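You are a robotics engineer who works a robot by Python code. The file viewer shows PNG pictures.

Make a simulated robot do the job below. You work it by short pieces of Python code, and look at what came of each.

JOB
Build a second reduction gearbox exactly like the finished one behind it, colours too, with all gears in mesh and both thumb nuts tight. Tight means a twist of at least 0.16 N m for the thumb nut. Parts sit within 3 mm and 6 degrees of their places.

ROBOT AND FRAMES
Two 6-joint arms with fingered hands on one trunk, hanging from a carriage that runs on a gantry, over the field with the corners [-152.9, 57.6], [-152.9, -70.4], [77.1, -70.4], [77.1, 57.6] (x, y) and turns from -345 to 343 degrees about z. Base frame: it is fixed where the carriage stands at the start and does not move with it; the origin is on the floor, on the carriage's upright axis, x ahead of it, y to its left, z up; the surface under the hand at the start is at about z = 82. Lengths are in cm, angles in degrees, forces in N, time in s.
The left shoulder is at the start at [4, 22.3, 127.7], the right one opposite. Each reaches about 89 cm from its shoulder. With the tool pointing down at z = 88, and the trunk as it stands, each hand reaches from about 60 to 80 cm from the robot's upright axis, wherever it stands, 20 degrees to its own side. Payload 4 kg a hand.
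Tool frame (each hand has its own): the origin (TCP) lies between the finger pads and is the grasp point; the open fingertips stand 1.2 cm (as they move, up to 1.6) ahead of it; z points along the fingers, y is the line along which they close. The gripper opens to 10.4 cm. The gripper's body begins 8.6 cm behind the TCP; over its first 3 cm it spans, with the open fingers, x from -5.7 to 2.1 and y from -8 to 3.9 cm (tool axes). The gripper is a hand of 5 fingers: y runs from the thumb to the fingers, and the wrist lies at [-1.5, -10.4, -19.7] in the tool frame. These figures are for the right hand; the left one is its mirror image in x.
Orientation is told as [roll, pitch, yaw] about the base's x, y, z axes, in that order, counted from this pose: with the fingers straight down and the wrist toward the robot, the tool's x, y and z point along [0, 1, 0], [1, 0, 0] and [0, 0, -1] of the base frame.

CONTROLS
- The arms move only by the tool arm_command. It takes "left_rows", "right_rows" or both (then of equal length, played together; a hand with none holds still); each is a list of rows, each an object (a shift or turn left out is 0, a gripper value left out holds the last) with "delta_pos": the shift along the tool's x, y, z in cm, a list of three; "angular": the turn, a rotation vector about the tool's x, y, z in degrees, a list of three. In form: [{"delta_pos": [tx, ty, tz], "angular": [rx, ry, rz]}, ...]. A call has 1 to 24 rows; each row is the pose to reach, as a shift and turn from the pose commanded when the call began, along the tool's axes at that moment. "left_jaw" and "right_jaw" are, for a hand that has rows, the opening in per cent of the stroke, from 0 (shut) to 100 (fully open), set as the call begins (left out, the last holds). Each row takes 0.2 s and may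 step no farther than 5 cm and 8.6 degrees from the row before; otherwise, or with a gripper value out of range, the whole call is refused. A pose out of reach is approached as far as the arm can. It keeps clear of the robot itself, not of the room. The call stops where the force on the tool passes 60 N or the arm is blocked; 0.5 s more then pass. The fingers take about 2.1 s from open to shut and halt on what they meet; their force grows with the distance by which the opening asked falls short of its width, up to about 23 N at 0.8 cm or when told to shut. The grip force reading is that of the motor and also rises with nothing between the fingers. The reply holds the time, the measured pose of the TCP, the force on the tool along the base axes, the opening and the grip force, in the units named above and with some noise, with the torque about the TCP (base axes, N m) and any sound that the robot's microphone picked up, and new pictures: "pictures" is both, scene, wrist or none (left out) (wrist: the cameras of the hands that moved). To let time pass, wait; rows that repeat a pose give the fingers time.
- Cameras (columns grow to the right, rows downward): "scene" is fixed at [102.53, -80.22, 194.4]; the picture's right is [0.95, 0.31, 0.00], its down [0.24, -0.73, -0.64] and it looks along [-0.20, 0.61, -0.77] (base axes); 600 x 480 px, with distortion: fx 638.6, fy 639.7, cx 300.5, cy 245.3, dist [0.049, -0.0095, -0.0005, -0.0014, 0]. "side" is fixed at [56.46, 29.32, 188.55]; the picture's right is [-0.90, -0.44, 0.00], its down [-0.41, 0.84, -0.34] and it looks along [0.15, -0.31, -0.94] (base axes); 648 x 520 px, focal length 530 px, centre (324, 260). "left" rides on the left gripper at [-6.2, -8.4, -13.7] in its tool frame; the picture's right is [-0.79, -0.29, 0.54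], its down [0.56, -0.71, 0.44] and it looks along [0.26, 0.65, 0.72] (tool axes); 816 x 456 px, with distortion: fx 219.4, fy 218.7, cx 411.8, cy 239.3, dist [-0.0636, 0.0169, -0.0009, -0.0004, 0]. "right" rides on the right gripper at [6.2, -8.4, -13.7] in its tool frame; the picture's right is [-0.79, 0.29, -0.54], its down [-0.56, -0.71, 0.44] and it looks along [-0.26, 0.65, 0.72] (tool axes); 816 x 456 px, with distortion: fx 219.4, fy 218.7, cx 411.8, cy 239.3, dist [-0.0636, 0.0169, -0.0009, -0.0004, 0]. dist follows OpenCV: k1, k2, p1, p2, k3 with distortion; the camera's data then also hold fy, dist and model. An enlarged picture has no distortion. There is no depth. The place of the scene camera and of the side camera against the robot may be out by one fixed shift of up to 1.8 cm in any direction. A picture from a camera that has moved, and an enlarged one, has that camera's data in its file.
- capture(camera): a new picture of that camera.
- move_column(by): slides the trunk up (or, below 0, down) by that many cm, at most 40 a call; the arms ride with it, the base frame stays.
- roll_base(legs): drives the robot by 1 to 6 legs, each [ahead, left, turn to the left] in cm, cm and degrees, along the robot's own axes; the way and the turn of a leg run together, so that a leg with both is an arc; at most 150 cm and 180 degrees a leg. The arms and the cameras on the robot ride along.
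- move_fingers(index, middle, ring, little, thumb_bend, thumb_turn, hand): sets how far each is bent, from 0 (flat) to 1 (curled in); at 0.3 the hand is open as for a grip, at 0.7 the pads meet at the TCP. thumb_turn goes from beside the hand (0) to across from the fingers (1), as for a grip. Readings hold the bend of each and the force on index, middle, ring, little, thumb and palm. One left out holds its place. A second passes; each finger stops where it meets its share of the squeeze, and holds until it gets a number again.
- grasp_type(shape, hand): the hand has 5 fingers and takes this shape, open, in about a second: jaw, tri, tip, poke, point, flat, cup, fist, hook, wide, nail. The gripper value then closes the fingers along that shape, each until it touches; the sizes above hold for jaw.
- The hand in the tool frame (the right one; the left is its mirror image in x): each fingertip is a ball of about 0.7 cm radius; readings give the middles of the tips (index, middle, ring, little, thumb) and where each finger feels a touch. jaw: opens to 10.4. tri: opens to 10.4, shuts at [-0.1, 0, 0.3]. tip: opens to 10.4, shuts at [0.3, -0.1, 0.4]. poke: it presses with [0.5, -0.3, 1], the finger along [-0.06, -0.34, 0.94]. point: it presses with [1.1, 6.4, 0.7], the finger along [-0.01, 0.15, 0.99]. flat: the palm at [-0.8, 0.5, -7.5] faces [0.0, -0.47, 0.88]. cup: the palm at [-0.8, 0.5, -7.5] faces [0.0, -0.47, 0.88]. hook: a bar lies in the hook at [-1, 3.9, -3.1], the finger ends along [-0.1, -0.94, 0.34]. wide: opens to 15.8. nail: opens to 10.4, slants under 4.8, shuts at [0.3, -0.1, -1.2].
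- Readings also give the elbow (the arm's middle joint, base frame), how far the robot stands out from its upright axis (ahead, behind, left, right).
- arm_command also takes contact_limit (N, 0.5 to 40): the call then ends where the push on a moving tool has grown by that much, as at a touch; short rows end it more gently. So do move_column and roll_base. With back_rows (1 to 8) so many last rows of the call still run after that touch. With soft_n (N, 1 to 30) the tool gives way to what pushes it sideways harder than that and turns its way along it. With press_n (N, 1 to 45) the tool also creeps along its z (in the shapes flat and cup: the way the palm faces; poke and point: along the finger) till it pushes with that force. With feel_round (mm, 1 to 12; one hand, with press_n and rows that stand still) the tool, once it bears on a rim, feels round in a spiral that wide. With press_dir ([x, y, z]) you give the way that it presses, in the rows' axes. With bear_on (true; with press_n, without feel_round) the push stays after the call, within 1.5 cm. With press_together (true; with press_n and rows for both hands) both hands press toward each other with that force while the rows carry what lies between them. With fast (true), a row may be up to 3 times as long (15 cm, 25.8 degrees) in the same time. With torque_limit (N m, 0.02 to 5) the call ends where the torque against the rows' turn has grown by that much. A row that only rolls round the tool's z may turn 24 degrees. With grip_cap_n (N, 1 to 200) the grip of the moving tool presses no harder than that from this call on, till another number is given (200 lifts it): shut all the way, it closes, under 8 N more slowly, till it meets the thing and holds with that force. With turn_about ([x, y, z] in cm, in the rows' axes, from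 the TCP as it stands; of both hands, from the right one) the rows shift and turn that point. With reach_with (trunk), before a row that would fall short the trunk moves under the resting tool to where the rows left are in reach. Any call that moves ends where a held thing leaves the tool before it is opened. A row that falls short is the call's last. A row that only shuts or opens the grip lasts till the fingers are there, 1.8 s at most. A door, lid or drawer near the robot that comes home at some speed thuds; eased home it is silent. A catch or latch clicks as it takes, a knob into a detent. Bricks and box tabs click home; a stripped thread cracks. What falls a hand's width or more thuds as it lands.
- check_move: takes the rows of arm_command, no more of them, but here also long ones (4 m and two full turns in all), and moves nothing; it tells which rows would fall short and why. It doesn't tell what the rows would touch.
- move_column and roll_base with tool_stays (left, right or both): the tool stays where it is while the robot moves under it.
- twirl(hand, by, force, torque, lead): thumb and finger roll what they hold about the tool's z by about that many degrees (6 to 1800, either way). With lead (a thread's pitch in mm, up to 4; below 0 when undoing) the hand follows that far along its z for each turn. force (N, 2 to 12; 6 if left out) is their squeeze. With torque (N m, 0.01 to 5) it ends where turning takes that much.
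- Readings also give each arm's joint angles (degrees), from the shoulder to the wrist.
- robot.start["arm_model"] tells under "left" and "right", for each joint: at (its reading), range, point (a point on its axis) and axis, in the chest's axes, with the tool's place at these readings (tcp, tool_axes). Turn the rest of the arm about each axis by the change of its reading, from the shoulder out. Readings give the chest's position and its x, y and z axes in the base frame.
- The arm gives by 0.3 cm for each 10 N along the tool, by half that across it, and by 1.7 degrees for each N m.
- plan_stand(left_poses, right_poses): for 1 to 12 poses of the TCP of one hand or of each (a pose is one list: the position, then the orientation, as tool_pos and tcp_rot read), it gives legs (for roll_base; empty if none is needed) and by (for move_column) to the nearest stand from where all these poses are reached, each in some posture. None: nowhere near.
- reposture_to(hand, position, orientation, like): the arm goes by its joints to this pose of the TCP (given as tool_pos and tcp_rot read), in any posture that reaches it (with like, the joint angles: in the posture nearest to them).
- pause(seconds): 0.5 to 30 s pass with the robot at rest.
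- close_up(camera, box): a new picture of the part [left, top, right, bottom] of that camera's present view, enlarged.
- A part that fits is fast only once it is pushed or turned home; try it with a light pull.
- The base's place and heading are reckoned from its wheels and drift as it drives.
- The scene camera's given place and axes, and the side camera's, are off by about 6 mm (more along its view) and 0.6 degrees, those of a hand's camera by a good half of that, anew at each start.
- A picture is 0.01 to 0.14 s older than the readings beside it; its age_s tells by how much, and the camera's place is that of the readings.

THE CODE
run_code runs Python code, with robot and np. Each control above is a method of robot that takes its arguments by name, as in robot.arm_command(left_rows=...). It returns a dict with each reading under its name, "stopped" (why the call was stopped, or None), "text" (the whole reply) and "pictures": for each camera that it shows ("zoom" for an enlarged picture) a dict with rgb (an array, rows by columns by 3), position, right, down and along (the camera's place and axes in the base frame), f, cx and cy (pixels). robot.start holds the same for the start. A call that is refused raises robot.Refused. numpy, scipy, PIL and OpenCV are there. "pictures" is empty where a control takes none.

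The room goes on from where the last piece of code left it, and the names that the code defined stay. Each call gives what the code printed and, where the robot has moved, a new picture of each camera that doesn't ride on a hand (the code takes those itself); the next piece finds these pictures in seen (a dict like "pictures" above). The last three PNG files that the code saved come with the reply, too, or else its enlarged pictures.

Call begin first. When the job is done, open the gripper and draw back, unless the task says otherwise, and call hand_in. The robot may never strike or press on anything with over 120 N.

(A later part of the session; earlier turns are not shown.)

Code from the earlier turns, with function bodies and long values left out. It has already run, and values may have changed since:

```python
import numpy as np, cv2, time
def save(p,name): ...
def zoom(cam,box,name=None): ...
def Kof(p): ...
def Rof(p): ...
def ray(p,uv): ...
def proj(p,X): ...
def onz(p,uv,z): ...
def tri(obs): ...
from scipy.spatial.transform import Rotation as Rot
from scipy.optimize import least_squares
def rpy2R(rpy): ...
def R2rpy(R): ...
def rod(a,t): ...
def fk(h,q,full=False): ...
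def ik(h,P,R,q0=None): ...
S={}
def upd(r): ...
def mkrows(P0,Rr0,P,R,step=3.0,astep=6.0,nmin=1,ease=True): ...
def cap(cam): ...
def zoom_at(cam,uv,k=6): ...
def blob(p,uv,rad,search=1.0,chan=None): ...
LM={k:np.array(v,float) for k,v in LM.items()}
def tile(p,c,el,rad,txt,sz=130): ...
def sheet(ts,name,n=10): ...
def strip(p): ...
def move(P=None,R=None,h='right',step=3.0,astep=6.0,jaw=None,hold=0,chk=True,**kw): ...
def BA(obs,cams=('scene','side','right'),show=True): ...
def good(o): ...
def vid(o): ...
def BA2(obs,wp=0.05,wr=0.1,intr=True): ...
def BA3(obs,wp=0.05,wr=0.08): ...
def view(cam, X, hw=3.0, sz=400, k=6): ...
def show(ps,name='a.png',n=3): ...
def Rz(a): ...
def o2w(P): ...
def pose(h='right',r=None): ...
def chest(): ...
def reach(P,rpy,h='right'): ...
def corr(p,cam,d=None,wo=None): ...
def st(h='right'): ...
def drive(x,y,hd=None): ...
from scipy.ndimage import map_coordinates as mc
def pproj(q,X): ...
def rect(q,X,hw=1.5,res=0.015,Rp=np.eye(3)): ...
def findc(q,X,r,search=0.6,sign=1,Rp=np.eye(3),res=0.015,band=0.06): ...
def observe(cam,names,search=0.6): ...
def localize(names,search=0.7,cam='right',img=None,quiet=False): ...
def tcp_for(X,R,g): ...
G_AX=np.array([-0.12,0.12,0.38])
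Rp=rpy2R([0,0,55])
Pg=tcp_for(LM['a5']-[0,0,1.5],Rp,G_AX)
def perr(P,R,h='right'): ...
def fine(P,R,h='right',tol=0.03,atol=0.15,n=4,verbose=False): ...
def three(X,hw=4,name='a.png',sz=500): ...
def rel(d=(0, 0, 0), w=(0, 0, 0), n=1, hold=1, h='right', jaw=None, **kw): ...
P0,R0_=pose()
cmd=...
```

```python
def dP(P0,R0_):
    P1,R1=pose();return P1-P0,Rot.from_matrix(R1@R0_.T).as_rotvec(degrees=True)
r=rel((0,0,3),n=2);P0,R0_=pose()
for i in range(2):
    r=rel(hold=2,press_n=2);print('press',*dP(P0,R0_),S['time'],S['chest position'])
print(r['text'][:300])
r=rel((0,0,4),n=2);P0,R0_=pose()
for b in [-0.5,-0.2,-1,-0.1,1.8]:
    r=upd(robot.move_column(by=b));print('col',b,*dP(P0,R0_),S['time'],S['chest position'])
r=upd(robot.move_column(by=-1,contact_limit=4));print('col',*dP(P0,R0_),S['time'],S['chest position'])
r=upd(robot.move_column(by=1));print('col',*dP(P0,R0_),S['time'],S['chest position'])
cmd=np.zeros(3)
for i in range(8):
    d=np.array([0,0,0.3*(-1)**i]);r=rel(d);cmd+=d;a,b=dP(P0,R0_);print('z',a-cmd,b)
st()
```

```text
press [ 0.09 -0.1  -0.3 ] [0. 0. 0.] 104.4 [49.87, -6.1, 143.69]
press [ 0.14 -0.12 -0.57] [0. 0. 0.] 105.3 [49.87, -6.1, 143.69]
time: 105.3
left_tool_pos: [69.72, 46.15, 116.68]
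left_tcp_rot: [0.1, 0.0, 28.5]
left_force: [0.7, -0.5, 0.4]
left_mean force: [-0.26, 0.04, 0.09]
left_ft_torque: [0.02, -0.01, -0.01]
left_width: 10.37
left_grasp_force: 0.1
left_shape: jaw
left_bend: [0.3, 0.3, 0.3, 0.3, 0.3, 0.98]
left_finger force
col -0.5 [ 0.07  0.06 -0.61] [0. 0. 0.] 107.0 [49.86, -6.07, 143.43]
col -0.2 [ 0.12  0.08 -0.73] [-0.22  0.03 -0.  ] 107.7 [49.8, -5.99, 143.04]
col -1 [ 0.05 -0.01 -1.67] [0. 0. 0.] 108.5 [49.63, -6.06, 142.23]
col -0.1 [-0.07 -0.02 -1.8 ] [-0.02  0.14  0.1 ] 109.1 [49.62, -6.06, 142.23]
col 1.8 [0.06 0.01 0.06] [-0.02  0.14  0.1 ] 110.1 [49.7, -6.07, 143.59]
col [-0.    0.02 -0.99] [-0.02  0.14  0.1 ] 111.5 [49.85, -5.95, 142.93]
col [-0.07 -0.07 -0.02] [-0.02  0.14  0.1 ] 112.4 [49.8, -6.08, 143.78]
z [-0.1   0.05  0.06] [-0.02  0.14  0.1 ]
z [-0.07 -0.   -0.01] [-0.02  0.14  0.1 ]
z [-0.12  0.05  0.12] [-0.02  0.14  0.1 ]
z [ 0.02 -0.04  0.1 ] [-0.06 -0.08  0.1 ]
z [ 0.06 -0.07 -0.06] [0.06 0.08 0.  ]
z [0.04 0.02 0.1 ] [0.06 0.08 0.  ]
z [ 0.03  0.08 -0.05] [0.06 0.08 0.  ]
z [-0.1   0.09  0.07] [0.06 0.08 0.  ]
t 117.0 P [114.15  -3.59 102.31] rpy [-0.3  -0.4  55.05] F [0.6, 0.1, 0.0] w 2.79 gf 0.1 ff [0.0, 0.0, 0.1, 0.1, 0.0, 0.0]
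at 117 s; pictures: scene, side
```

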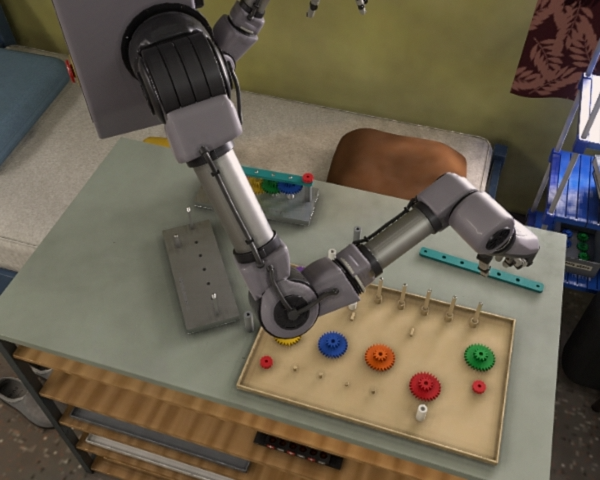

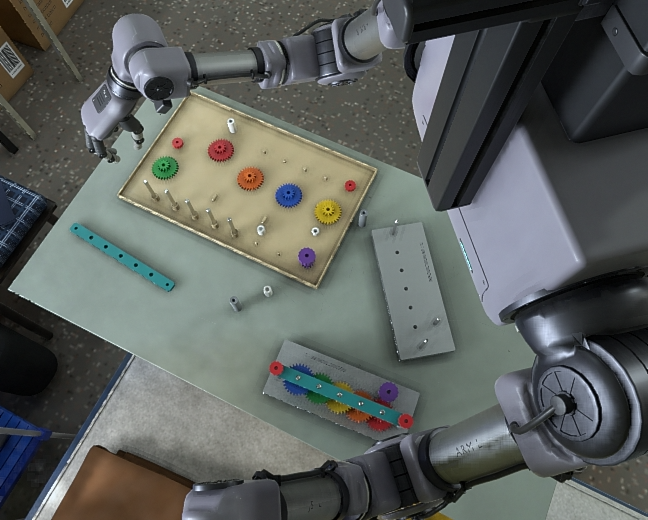

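```python
base=None;cmd=np.zeros(3)
for d in [(0,0,0)]+[(0.04,0,0)]*5+[(-0.04,0,0)]*5+[(0,0.04,0)]*4+[(0,-0.04,0)]*4+[(0,0,-1),(0,0,1),(0,0,-3),(0,0,3)]:
    r=rel(d,hold=2);cmd+=d
    o,t=observe('right',['br1','green','br2']);
    if base is None: base=o[0]['p'];Pb=pose()[0];ref={}
    out=[]
    for k in o:
        if not k['ok']: continue
        p=dict(k['p']);p.update({a:base[a] for a in('position','right','down','along')})
        q=corr(p,'right');q['position']=q['position']+cmd;X=onz(q,k['uv'],LM[k['n']][2]);ref.setdefault(k['n'],X)
        out.append((ref[k['n']]-X)[:2].round(3).tolist())
    print(cmd,'reading-cmd',pose()[0]-Pb-cmd,'camera-cmd',out)
```

```text
[0. 0. 0.] reading-cmd [0. 0. 0.] camera-cmd [[0.0, 0.0], [0.0, 0.0], [0.0, 0.0]]
[0.04 0.   0.  ] reading-cmd [ 0.09 -0.03 -0.15] camera-cmd [[0.07, -0.008], [0.025, 0.053], [0.005, 0.001]]
[0.08 0.   0.  ] reading-cmd [ 0.08 -0.14  0.09] camera-cmd [[0.061, -0.069], [0.059, -0.067], [0.06, -0.057]]
[0.12 0.   0.  ] reading-cmd [ 0.03 -0.14  0.08] camera-cmd [[0.018, -0.063], [0.015, -0.061], [0.016, -0.054]]
[0.16 0.   0.  ] reading-cmd [-0.01 -0.14  0.08] camera-cmd [[-0.024, -0.057], [-0.025, -0.057], [-0.023, -0.049]]
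[0.2 0.  0. ] reading-cmd [-0.05 -0.14  0.08] camera-cmd [[-0.062, -0.063], [-0.065, -0.062], [-0.064, -0.054]]
[0.16 0.   0.  ] reading-cmd [-0.01 -0.14  0.08] camera-cmd [[-0.022, -0.064], [-0.024, -0.063], [-0.023, -0.055]]
[0.12 0.   0.  ] reading-cmd [ 0.03 -0.14  0.08] camera-cmd [[0.019, -0.065], [0.016, -0.063], [0.018, -0.055]]
[0.08 0.   0.  ] reading-cmd [-0.04 -0.06 -0.06] camera-cmd [[0.019, 0.053], [0.022, 0.042], [0.023, 0.05]]
[0.04 0.   0.  ] reading-cmd [ 0.   -0.06 -0.06] camera-cmd [[0.063, 0.046], [0.065, 0.036], [0.066, 0.043]]
[-0.  0.  0.] reading-cmd [ 0.03 -0.05  0.03] camera-cmd [[0.004, -0.002], [0.002, -0.004], [-0.002, -0.003]]
[-0.    0.04  0.  ] reading-cmd [-0.09  0.02 -0.11] camera-cmd [[0.019, -0.095], [-0.029, -0.028], [-0.053, -0.087]]
[-0.    0.08  0.  ] reading-cmd [-0.03 -0.07 -0.05] camera-cmd [[-0.03, 0.024], [-0.045, 0.031], [-0.043, 0.029]]
[-0.    0.12  0.  ] reading-cmd [-0.03 -0.12 -0.05] camera-cmd [[-0.025, -0.022], [-0.038, -0.016], [-0.035, -0.016]]
[-0.    0.16  0.  ] reading-cmd [-0.03 -0.17 -0.05] camera-cmd [[-0.023, -0.072], [-0.035, -0.065], [-0.033, -0.067]]
[-0.    0.12  0.  ] reading-cmd [-0.03 -0.12 -0.05] camera-cmd [[-0.023, -0.031], [-0.035, -0.024], [-0.033, -0.026]]
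[-0.    0.08  0.  ] reading-cmd [-0.09 -0.11 -0.04] camera-cmd [[0.004, -0.088], [0.001, -0.081], [-0.004, -0.087]]
[-0.    0.04  0.  ] reading-cmd [-0.09 -0.07 -0.04] camera-cmd [[0.003, -0.042], [0.0, -0.036], [-0.005, -0.042]]
[-0. -0.  0.] reading-cmd [-0.09 -0.03 -0.04] camera-cmd [[0.001, 0.003], [-0.002, 0.008], [-0.006, 0.003]]
[-0. -0. -1.] reading-cmd [-0.03 -0.05  0.03] camera-cmd [[-0.021, 0.05], [0.008, -0.009], [0.021, 0.024]]
[-0. -0.  0.] reading-cmd [ 0.15 -0.18  0.07] camera-cmd [[0.138, -0.061], [0.17, -0.089], [0.188, -0.042]]
[-0. -0. -3.] reading-cmd [ 0.25 -0.2   0.  ] camera-cmd [[0.097, -0.07], [0.132, -0.108], [0.137, -0.079]]
[-0. -0.  0.] reading-cmd [ 0.27 -0.16  0.14] camera-cmd [[0.174, -0.026], [0.222, -0.102], [0.252, -0.027]]
at 133 s; pictures: scene, side, 476_zoom.png, 477_zoom.png, 478_zoom.png
```

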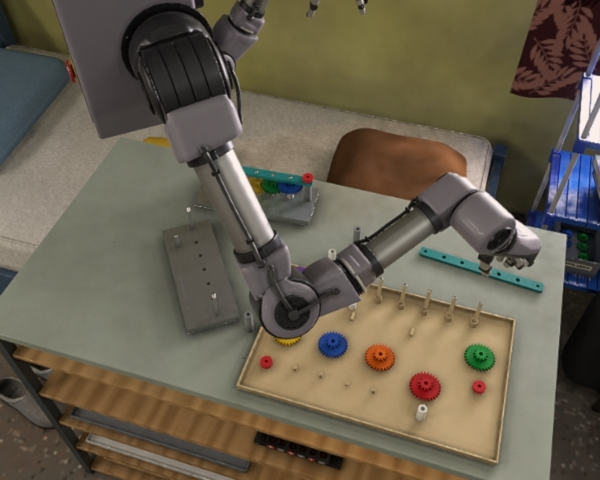

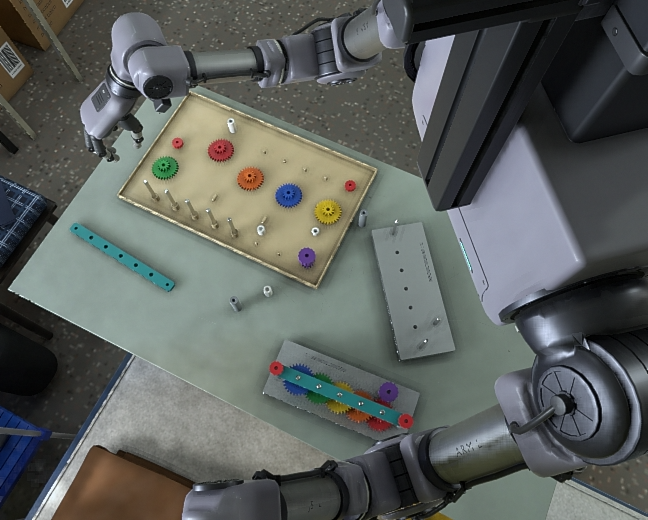

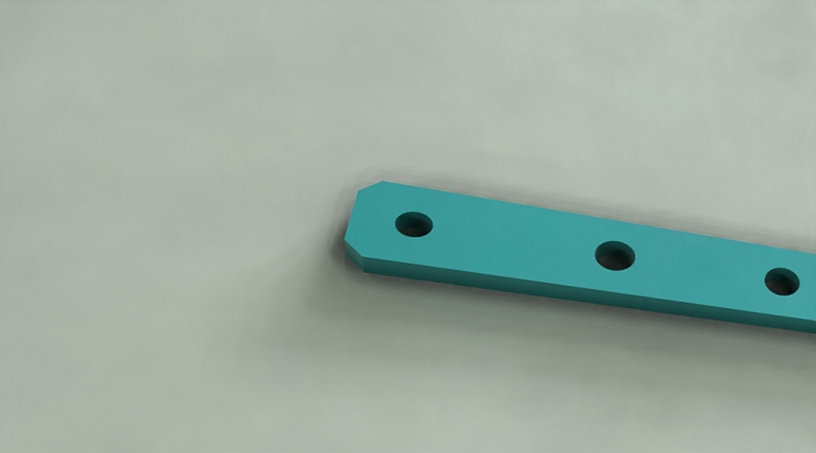

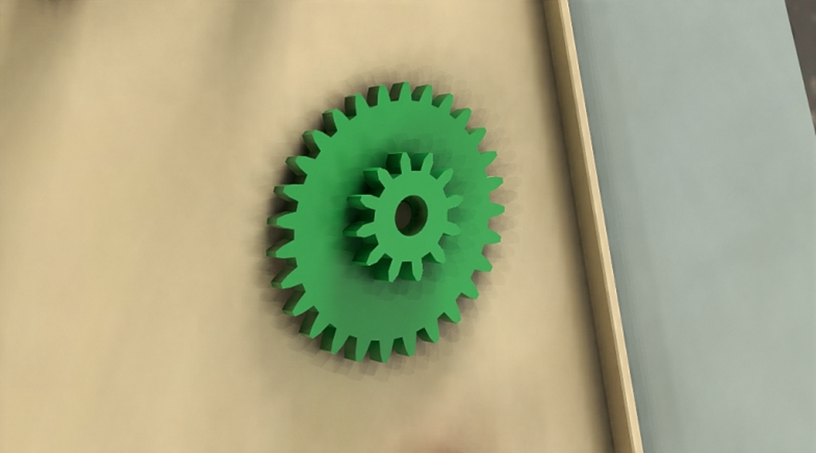

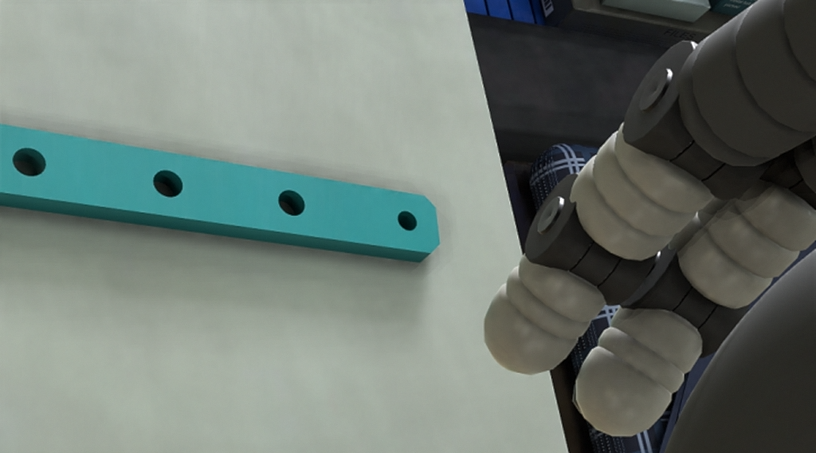

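```python
def fine(P,R,h='right',tol=0.1,atol=0.45,n=3,verbose=False):
    R=rpy2R(R) if np.ndim(R)==1 else R
    for i in range(n+1):
        e,w=perr(P,R,h)
        if verbose: print('  err',e,w)
        if (np.linalg.norm(e)<tol and np.linalg.norm(w)<atol) or i==n: break
        r=rel(e*0.8 if np.linalg.norm(e)>=tol else (0,0,0),w*0.8 if np.linalg.norm(w)>=atol else (0,0,0),n=max(1,int(np.ceil(np.linalg.norm(e)/2))),h=h,hold=2)
        if r['stopped']: break
    return e,w
r=move(Pg+[0,0,4],Rp,step=2,hold=2);fine(Pg+[0,0,4],Rp)
localize(['green','nut2','br1','br2'])
r=move(Pg,Rp,step=1,hold=2,contact_limit=5);fine(Pg,Rp,verbose=True)
r=rel(jaw=0,hold=6,grip_cap_n=12);st();print(S['right_fingertips'])
V=three(LM['a5']-[0,0,3],5)
```

```text
loc shift [ 0.07  0.06 -0.07  0.  ] {'green': 0.01, 'br1': 0.01, 'br2': 0.01}
  err [ 0.08 -0.25 -0.02] [-0.11  0.2  -0.05]
  err [-0.09  0.02 -0.04] [-0.11  0.2  -0.05]
t 141.0 P [114.35  -3.66  88.9 ] rpy [-0.1  -0.2  55.05] F [0.6, -0.6, 0.0] w 0.0 gf 11.9 ff [6.0, 10.3, 0.1, 0.0, 10.5, 0.0]
[[0.68, 0.34, 0.29], [-0.97, 0.8, 0.5], [-2.71, -0.59, -6.5], [-4.16, -0.87, -6.9], [-0.1, -0.51, 0.18]]
at 141 s; pictures: scene, side, a.png
```

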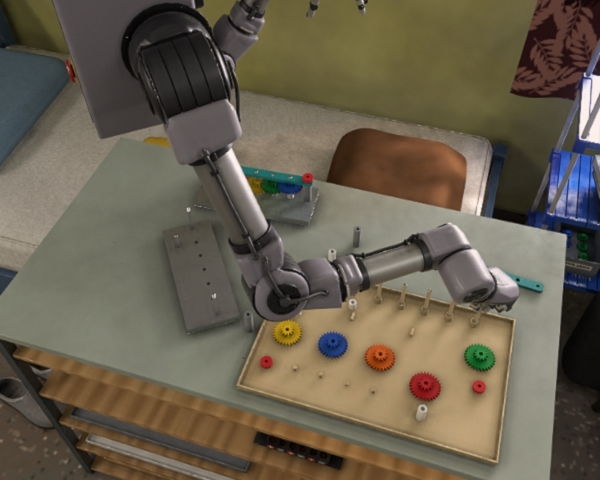

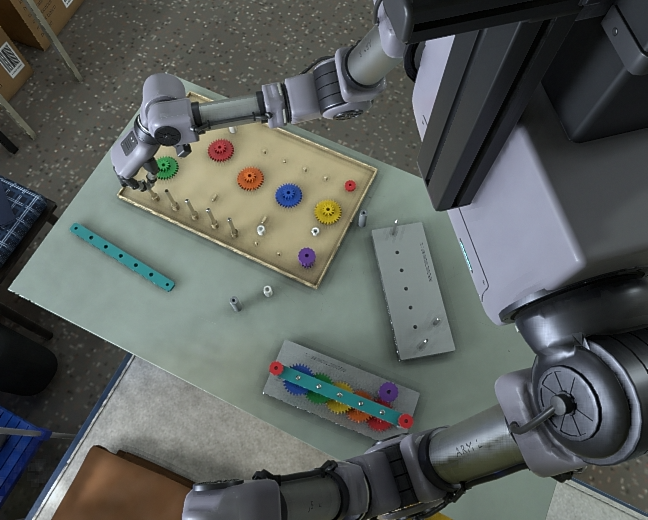

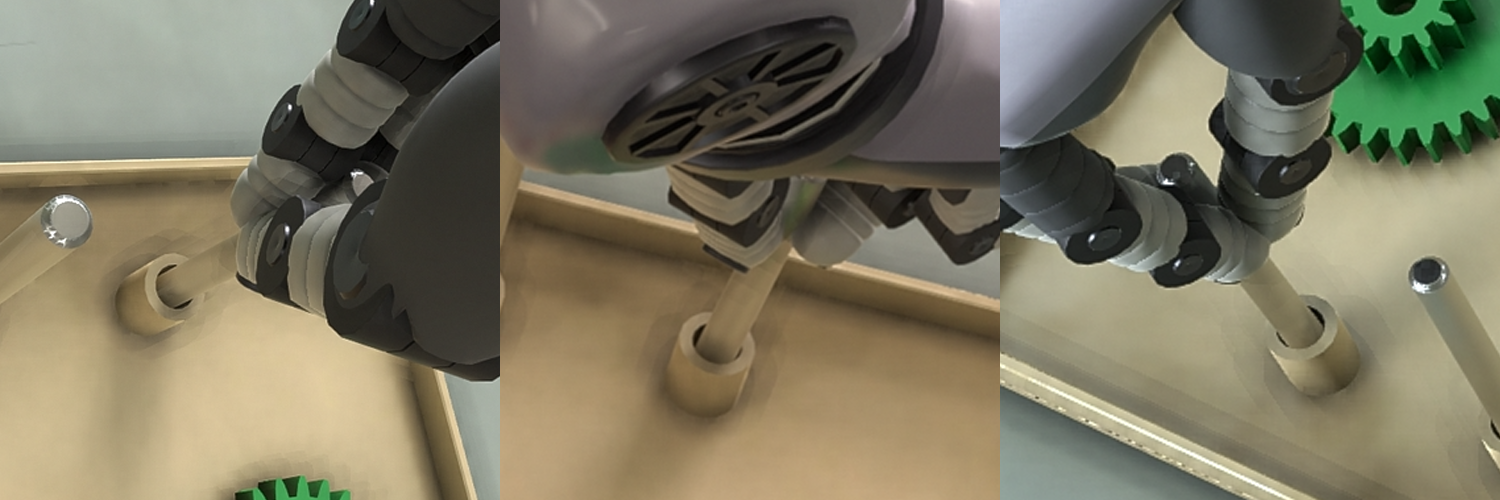

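```python
print(onz(V[2],(178,168),90.0),LM['a5'])
r=rel((0,0,2.4),n=6,hold=1);st()
r=rel((0,0,7),n=5,hold=2);st();print(S['right_fingertips'])
P,R=pose()
V=three(P+[0,0,-3],5.5)
```

```text
[114.96  -3.55  90.  ] [114.43  -3.6   90.  ]
t 142.5 P [114.48  -3.66  91.23] rpy [-0.1  -0.2  55.05] F [0.3, -0.4, 0.2] w 0.0 gf 8.4 ff [4.8, 9.0, 0.0, 0.0, 7.2, 0.0]
t 144.0 P [114.3   -3.64  98.22] rpy [-0.2  -0.1  55.05] F [0.1, 0.6, 0.6] w 0.0 gf 8.9 ff [4.6, 9.3, 0.0, 0.0, 7.6, 0.1]
[[0.68, 0.34, 0.29], [-0.97, 0.8, 0.5], [-2.65, -0.4, -6.66], [-4.3, -0.67, -7.05], [0.01, -0.44, 0.34]]
at 144 s; pictures: scene, side, a.png
```

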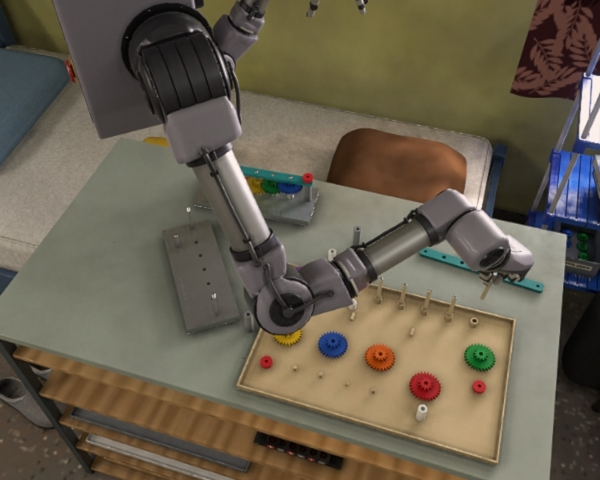

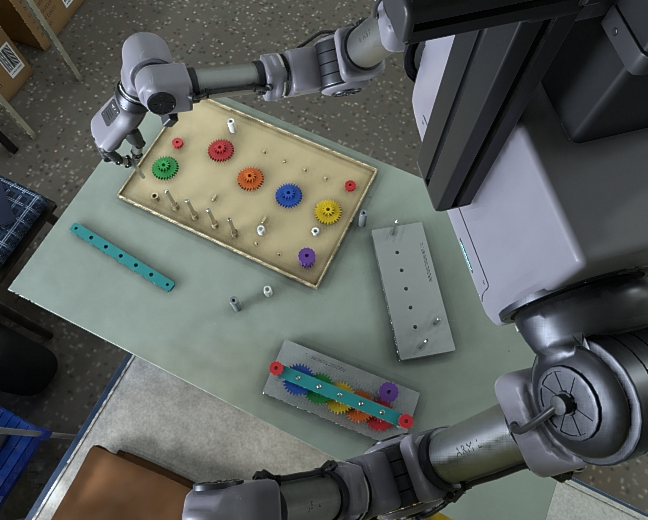

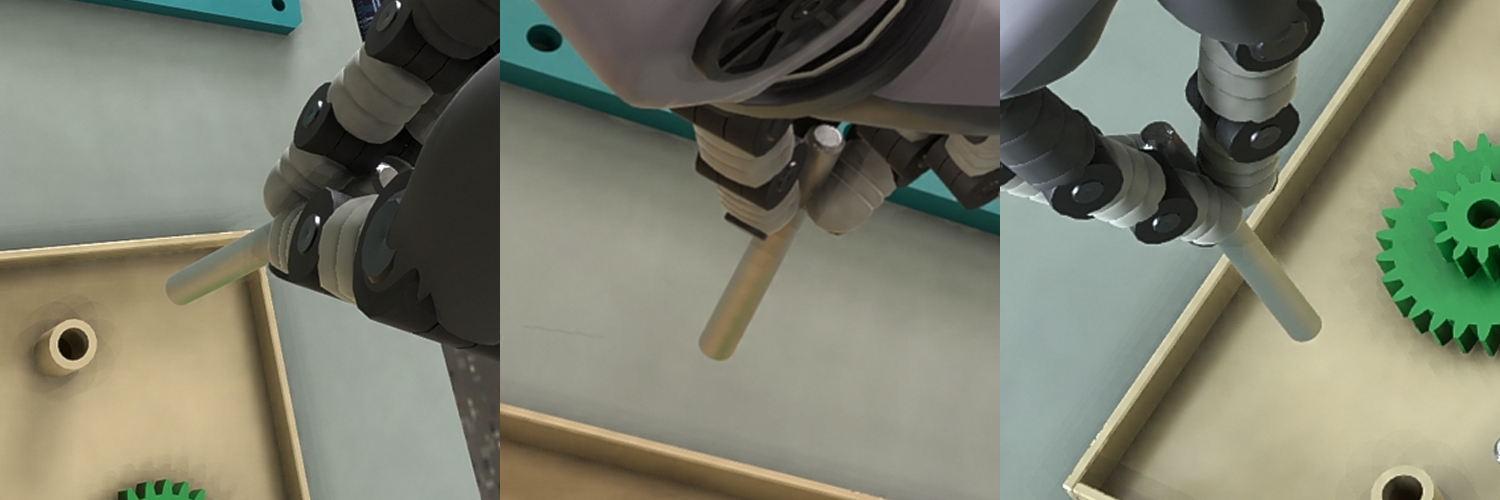

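```python
B,e=tri([(V[0],(183,290)),(V[1],(216,343)),(V[2],(304,325))]);T_,e2=tri([(V[1],(327,137)),(V[2],(157,134))])
print(B,e,T_,e2,np.linalg.norm(T_-B),R.T@(B-P),R.T@(T_-P))
def cyl_pts(q,B,u,r,s0,s1,n=14,end=True,ch=0.1):
    # silhouette points (3D) and outward directions; B = centre of the lower end, u = axis, up
    v=B-q['position'];a=np.cross(u,v);a/=np.linalg.norm(a);b=np.cross(a,u)  # b: away from camera
    X=[];N=[]
    for s in np.linspace(s0,s1,n):
        for sg in(1,-1): X.append(B+s*u+sg*r*a);N.append(sg*a)
    if end:
        for t in np.linspace(-0.9,0.9,7):
            d=-b*np.cos(t)+a*np.sin(t)
            c1=B+ch*u+r*d;c2=B+(r-ch)*d;nn=d-u*1.0
            vv=v/np.linalg.norm(v);nn=nn-vv*(nn@vv)
            X.append(c1 if (c1-c2)@nn>0 else c2);N.append(nn/np.linalg.norm(nn))
    return np.array(X),np.array(N)
def fitcyl(V,B,u,r=0.4,spans=None,wins=(0.3,0.15,0.07),draw=None,ch=0.1,usig=None):
    B=np.array(B,float);u=np.array(u,float);u/=np.linalg.norm(u);u0=u.copy()
    spans=spans or [(0.4,3.5)]*len(V);G=[cv2.GaussianBlur(q['rgb'].astype(np.float32),(0,0),1.0) for q in V]
    e1=np.cross(u,[1,0,0]);e1/=np.linalg.norm(e1);e2=np.cross(u,e1)
    def mk(x):
        uu=u0+x[3]*e1+x[4]*e2;return x[:3],uu/np.linalg.norm(uu)
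    x=np.r_[B,0,0];B0=B.copy()
    for win in wins:
        obs=[]
        for q,g,sp in zip(V,G,spans):
            X,N=cyl_pts(q,*mk(x),r,*sp,ch=ch);uv=pproj(q,X);nv=pproj(q,X+0.01*N)-uv
            m=len(X)-7;t=pproj(q,X[:m]+0.01*mk(x)[1])-uv[:m];t/=np.linalg.norm(t,axis=1)[:,None]
            nv[:m]-=t*np.sum(t*nv[:m],1)[:,None];nv/=np.linalg.norm(nv,axis=1)[:,None]
            ppc=q['f']/((x[:3]-q['position'])@q['along']);ts=np.arange(-win*ppc,win*ppc,0.25)
            xs=uv[:,0,None]+nv[:,0,None]*ts;ys=uv[:,1,None]+nv[:,1,None]*ts
            pr=np.stack([mc(g[...,c],[ys,xs],order=3,mode='nearest') for c in range(3)],-1)
            dv=np.linalg.norm(np.gradient(pr,axis=1),axis=2)*np.exp(-0.5*(ts/(win*ppc))**2);k=dv.argmax(1)
            obs.append((uv+nv*ts[k][:,None],nv,ppc,np.clip(dv.max(1)/0.8,0.1,1)))
        def res(x):
            out=[]
            for q,(pt,nv,ppc,w),sp in zip(V,obs,spans):
                X,N=cyl_pts(q,*mk(x),r,*sp,ch=ch);out+=list(np.sum((pproj(q,X)-pt)*nv,1)/ppc/0.015*w)
            return np.r_[out,(x[:3]-B0)/1.0,x[3:]/(usig or 0.3)]
        s=least_squares(res,x,loss='cauchy',f_scale=2 if win>0.1 else 1);x=s.x
    B,u=mk(x);inl=np.mean(np.abs(s.fun[:-5])<2)
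    if draw:
        ims=[]
        for q,sp,ob_ in zip(V,spans,obs):
            im=q['rgb'].copy()
            for a in pproj(q,cyl_pts(q,B,u,r,*sp,ch=ch)[0]): cv2.circle(im,(int(a[0]*16),int(a[1]*16)),20,(255,0,255),-1,cv2.LINE_AA,4)
            ims.append(im)
        show(ims,draw)
    return B,u,inl
B,u,inl=fitcyl(V,B,T_-B,spans=[(0.4,3),(0.4,4),(0.4,4)],draw='a.png')
print(B,u,inl,'tool',R.T@(B-P),R.T@u,'tilt',np.degrees(np.arccos(u[2])))
```

```text
[114.28  -3.74  91.78] [0.02, 0.0, 0.03] [114.97  -3.63  99.56] [0.04, 0.04] 7.811521187944973 [-0.02 -0.1   6.44] [-0.54  0.4  -1.34]
[114.28  -3.73  91.59] [0.09 0.01 1.  ] 0.7047619047619048 tool [-0.01 -0.09  6.62] [-0.07  0.06 -1.  ] tilt 5.075124477686748
at 144 s; pictures: a.png
```

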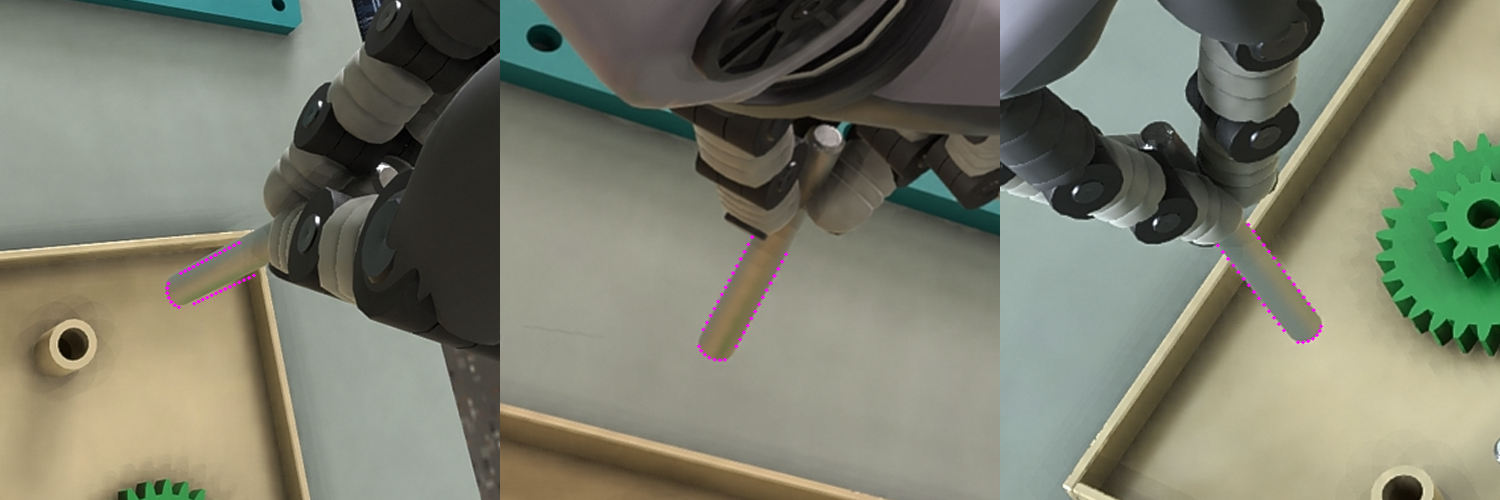

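```python
HELD=dict(b=R.T@(B-P),u=R.T@u)
def align(yaw,u_t,uw=(0,0,1)):
    R=rpy2R([0,0,yaw]);a=R@u_t;uw=np.array(uw,float);w=np.cross(a,uw)
    if np.linalg.norm(w)<1e-9: return R
    return Rot.from_rotvec(w/np.linalg.norm(w)*np.arctan2(np.linalg.norm(w),a@uw)).as_matrix()@R
r=rel((0,0,4),n=2)
r=drive(-6,-8)
Rt=align(30,HELD['u']);Pt=tcp_for(LM['h1']+[0,0,9],Rt,HELD['b']);print(Pt,R2rpy(Rt),reach(Pt,Rt))
r=move(Pt,Rt,step=1.5,astep=4,hold=2)
localize(['h1','h2','h3','h4','h5','mk','mn1','mn2','knob','pil2'],img='b.png')
Pt=tcp_for(LM['h1']+[0,0,2],Rt,HELD['b']);r=move(Pt,Rt,step=1.2,hold=2);fine(Pt,Rt);st()
P,R=pose();V=[view(c,P+R@HELD['b']+[0,0,1],4.5,500) for c in('right','scene','side')]
B,u,inl=fitcyl(V,P+R@HELD['b'],R@HELD['u'],spans=[(0.4,3),(0.4,4),(0.4,4)],draw='a.png')
print(B-LM['h1'],u,inl,'tool',R.T@(B-P),R.T@u,'tilt',np.degrees(np.arccos(u[2])))
```

```text
[51.21 -1.26 99.22] [-3.89 -3.58 30.12] (array([ -0.35,   4.51,   0.  , 110.9 ,  -6.22, -71.18,   9.95]), np.float64(0.004576114066305928), np.float64(27.505204642717228))
loc shift [-0.29 -0.03  0.13 -0.02] {'h1': 0.0, 'h2': 0.0, 'h3': 0.01, 'h4': 0.0, 'h5': 0.01, 'mk': 0.0, 'mn1': 0.0, 'mn2': 0.01}
t 153.4 P [51.28 -1.27 92.23] rpy [-3.8  -3.8  29.83] F [-0.5, -0.4, -0.4] w 0.0 gf 8.4 ff [4.6, 8.8, 0.0, 0.1, 7.1, 0.1]
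[ 0.05 -0.29  1.85] [0.01 0.08 1.  ] 0.8761904761904762 tool [-0.24 -0.28  6.79] [-0.01  0.11 -0.99] tilt 4.410841926654086
at 153 s; pictures: scene, side, b.png, a.png
```

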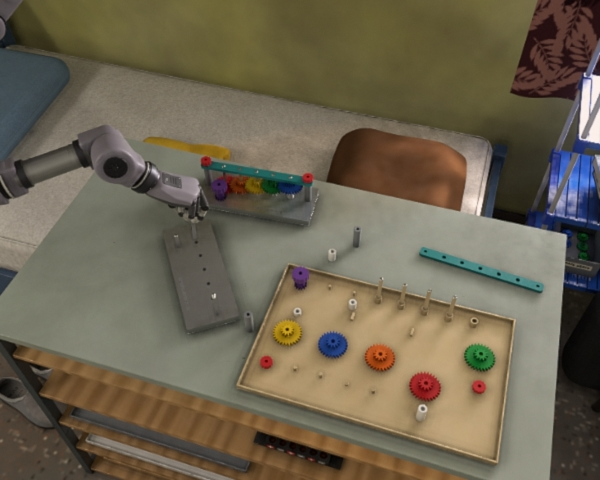

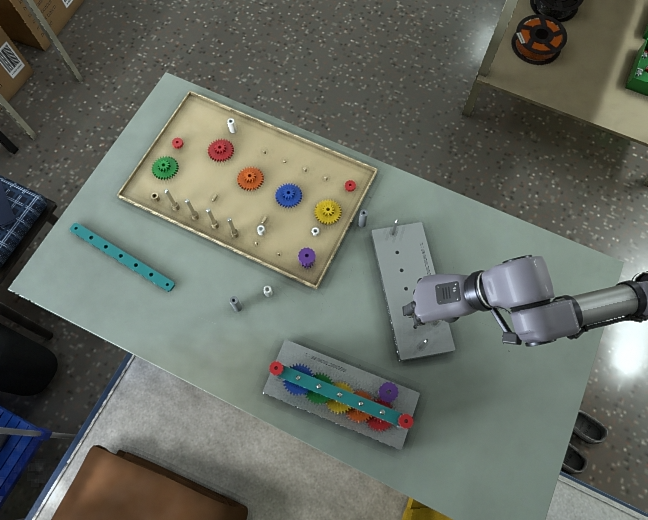

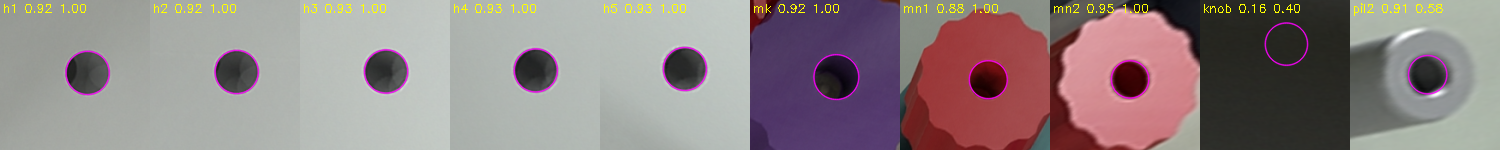

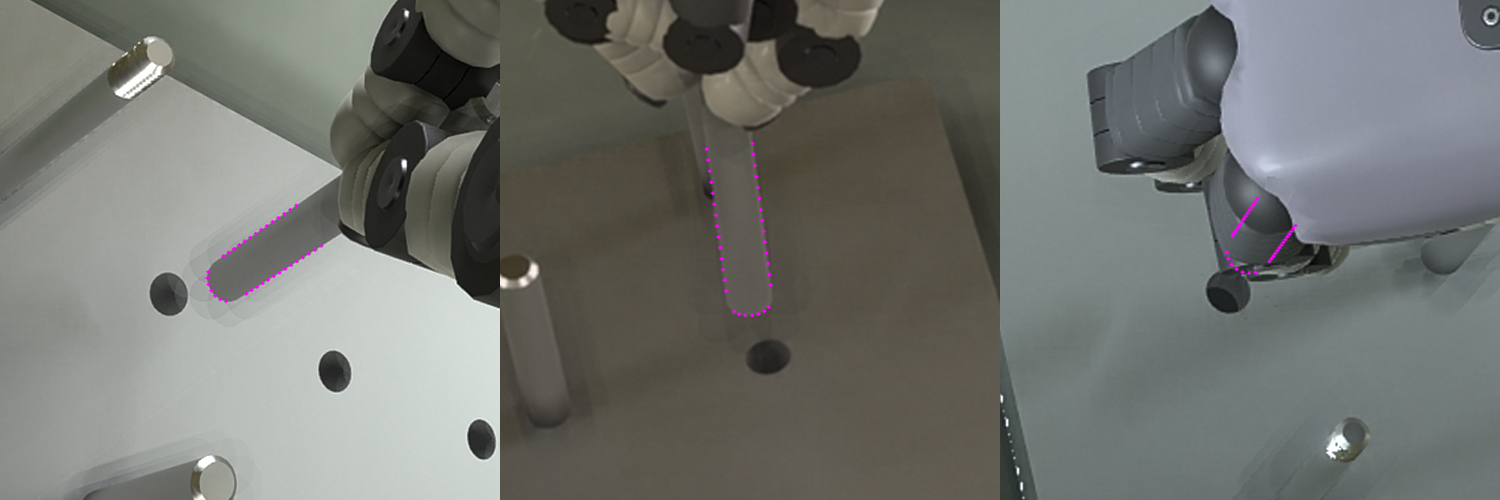

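```python
localize(['h1','h2','h3','h4','h5','mk','mn1','mn2'])
P,R=pose();V=[view(c,P+R@HELD['b']+[0,0,1],3.5,700) for c in('right','scene')]
for u0 in [R@HELD['u'],u]:
    B,u1,inl=fitcyl(V,B,u0,spans=[(0.4,3.3),(0.4,4.2)],draw='a.png')
    print(B-LM['h1'],u1,inl,'tool',R.T@(B-P),R.T@u1,'tilt',np.degrees(np.arccos(u1[2])))
print(S['right_fingertips'])
```

```text
loc shift [ 0.05  0.02 -0.16 -0.03] {'h1': 0.0, 'h2': 0.0, 'h3': 0.01, 'h4': 0.0, 'h5': 0.0, 'mk': 0.01, 'mn1': 0.01, 'mn2': 0.0}
[ 0.02 -0.26  1.82] [0.02 0.08 1.  ] 0.9857142857142858 tool [-0.2  -0.34  6.66] [-0.01  0.12 -0.99] tilt 4.413703794989394
[ 0.02 -0.26  1.82] [0.02 0.08 1.  ] 0.9857142857142858 tool [-0.2  -0.34  6.66] [-0.01  0.12 -0.99] tilt 4.418380582898793
[[0.64, 0.27, 0.36], [-0.97, 0.8, 0.5], [-2.65, -0.4, -6.66], [-4.3, -0.67, -7.05], [0.01, -0.39, 0.23]]
at 153 s; pictures: a.png
```

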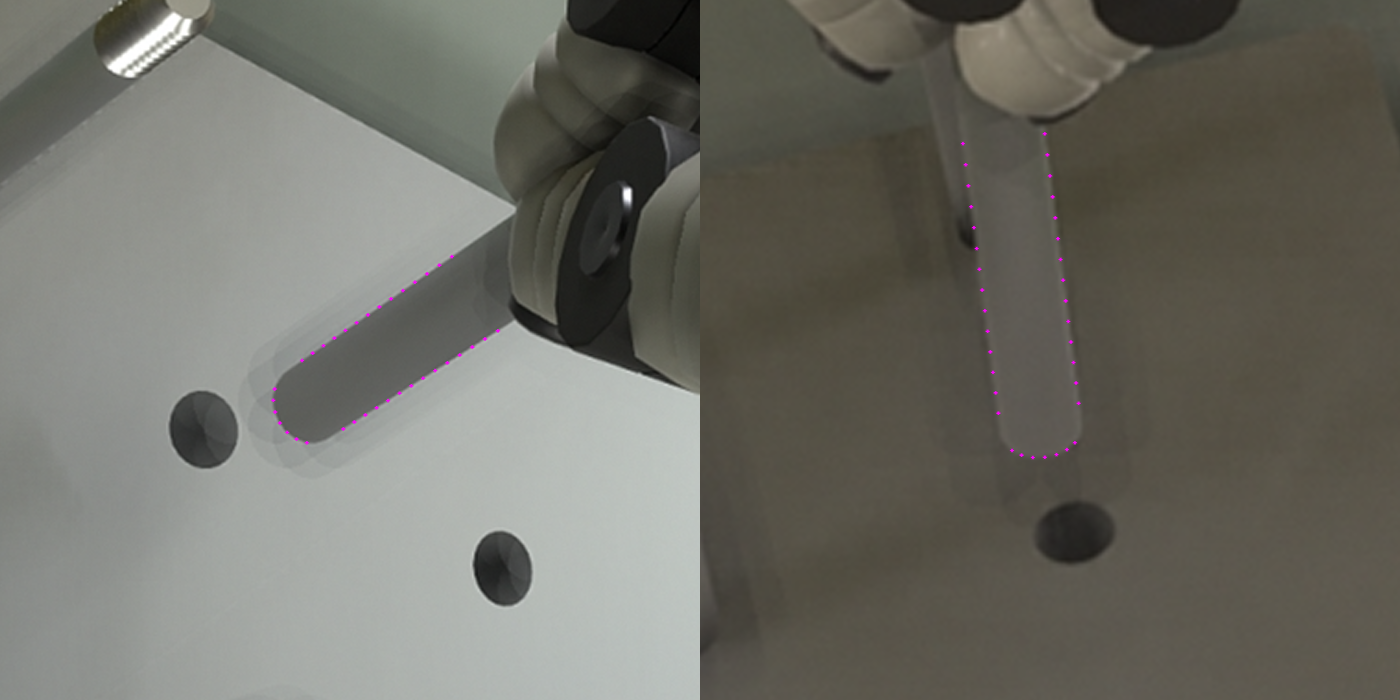

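```python
PL=['h1','h2','h3','h4','h5','mk','mn1','mn2']
def meas_axle(draw='a.png',spans=[(0.4,3.3),(0.4,4.2)],cams=('right','scene'),r=0.4,loc=True):
    if loc: localize(PL,quiet=True,search=0.4)
    P,R=pose();V=[view(c,P+R@HELD['b']+[0,0,1],3.5,600) for c in cams]
    B,u,inl=fitcyl(V,P+R@HELD['b'],R@HELD['u'],r=r,spans=spans,draw=draw)
    HELD.update(b=R.T@(B-P),u=R.T@u)
    print('B',B,'tilt',np.degrees(u[:2]),'inl %.2f'%inl,'tool',HELD['b'],np.degrees(HELD['u'][:2]))
    return B,u
HELD.update(b=R.T@(B-P),u=R.T@u1)
r=upd(robot.pause(seconds=3));B,u=meas_axle()
Rt=align(30,HELD['u']);Pt=tcp_for(LM['h1']+[0,0,1.2],Rt,HELD['b'])
r=move(Pt,Rt,step=0.5,astep=1.5,hold=2);B,u=meas_axle();print(B-LM['h1'])
r=upd(robot.pause(seconds=3));B,u=meas_axle();st();print(S['right_fingertips'])
```

```text
B [51.74 -1.75 85.43] tilt [1.07 4.35] inl 1.00 tool [-0.18 -0.33  6.65] [-0.52  6.87]
B [51.78 -1.59 84.71] tilt [-0.26  0.34] inl 0.97 tool [-0.18 -0.16  6.65] [-0.27  6.93]
[ 0.06 -0.1   1.09]
B [51.74 -1.64 84.72] tilt [0.38 0.9 ] inl 0.99 tool [-0.19 -0.21  6.64] [-0.1   7.75]
t 160.8 P [51.09 -1.71 91.33] rpy [-0.7 -7.  30. ] F [-0.7, -0.8, -0.4] w 0.0 gf 8.6 ff [5.5, 9.0, 0.1, 0.0, 7.2, 0.0]
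[[0.66, 0.34, 0.25], [-0.97, 0.8, 0.5], [-2.65, -0.4, -6.66], [-4.3, -0.67, -7.05], [0.06, -0.5, 0.17]]
at 161 s; pictures: scene, side, a.png
```

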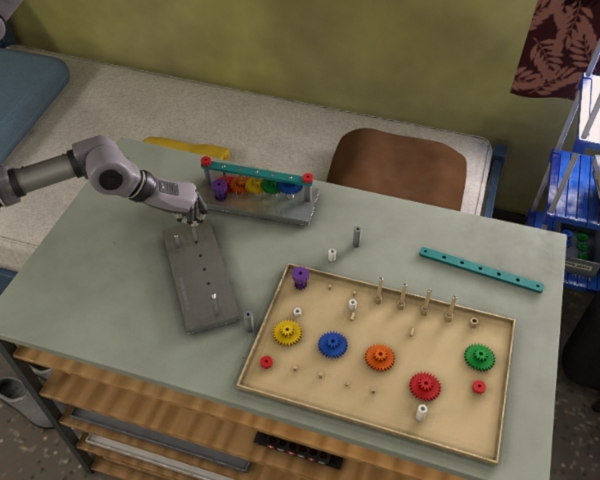

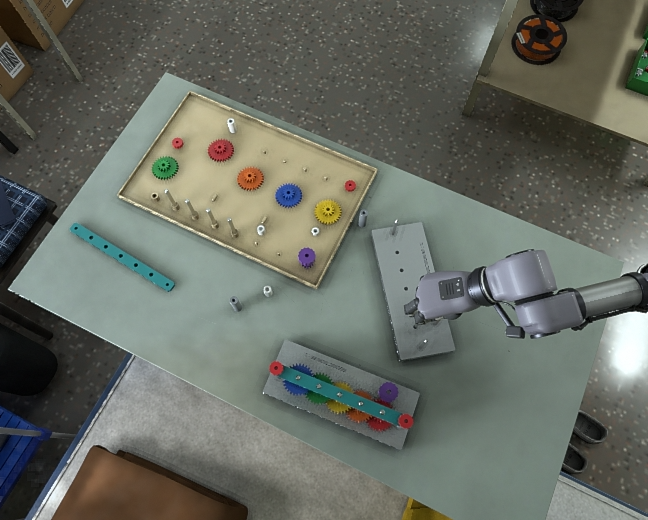

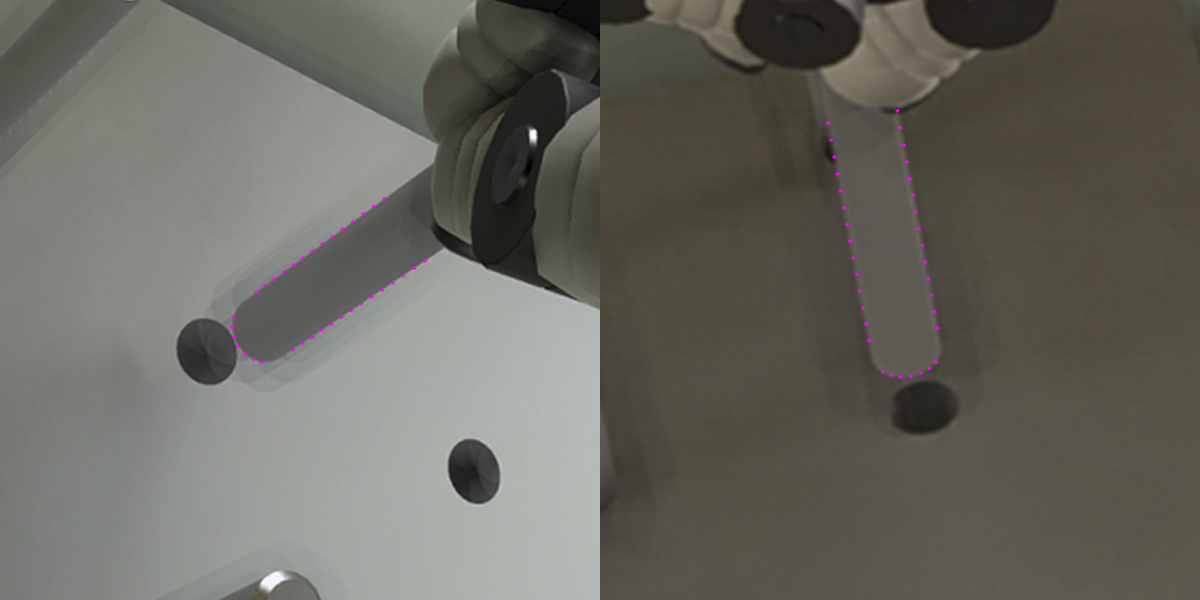

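```python
def servo_axle(H,dz=0.35,tol=0.05,n=5):
    for i in range(n):
        B,u=meas_axle()
        e=H+[0,0,dz]-B;w=np.degrees(np.cross(u,[0,0,1]))
        if np.hypot(*e[:2])<tol and abs(e[2])<0.25 and np.linalg.norm(w)<1.2: return True
        if np.linalg.norm(w)<0.8: w=np.zeros(3)
        P,R=pose();e=e-(Rot.from_rotvec(w,degrees=True).apply(B-P)-(B-P))
        if abs(e[2])<0.15: e[2]=0
        rel(e*[0.85,0.85,1] if np.hypot(*e[:2])<0.15 else e,w,n=max(2,int(np.linalg.norm(e)/0.5)),hold=2)
    return False
print(servo_axle(LM['h1']))
P0=pose()[0]
r=rel((0,0,-1.2),n=8,hold=2,contact_limit=4);print(pose()[0]-P0,S.get('right_mean force'));st()
show([view(c,LM['h1']+[0,0,2],4.5,500) for c in('right','scene','side')],'b.png')
```

```text
B [51.74 -1.64 84.72] tilt [0.35 0.88] inl 0.99 tool [-0.18 -0.21  6.64] [-0.1   7.72]
B [51.8  -1.4  84.08] tilt [-0.25 -0.22] inl 1.00 tool [-0.25 -0.06  6.76] [-0.27  7.25]
B [51.69 -1.45 84.08] tilt [-0.01 -0.22] inl 1.00 tool [-0.26 -0.2   6.77] [-0.39  7.46]
B [51.71 -1.55 84.07] tilt [ 0.21 -0.46] inl 1.00 tool [-0.28 -0.2   6.75] [-0.71  7.53]
B [51.72 -1.55 84.07] tilt [ 0.17 -0.48] inl 1.00 tool [-0.28 -0.19  6.76] [-0.7   7.48]
False
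[ 0.1  -0.16 -1.35] [0.32, -0.26, -0.8]
t 167.4 P [50.97 -1.73 89.49] rpy [-0.2  -7.6  30.05] F [0.4, 0.1, 0.2] w 0.0 gf 8.0 ff [7.5, 9.1, 0.0, 0.0, 8.1, 0.0]
at 167 s; pictures: scene, side, a.png, b.png
```

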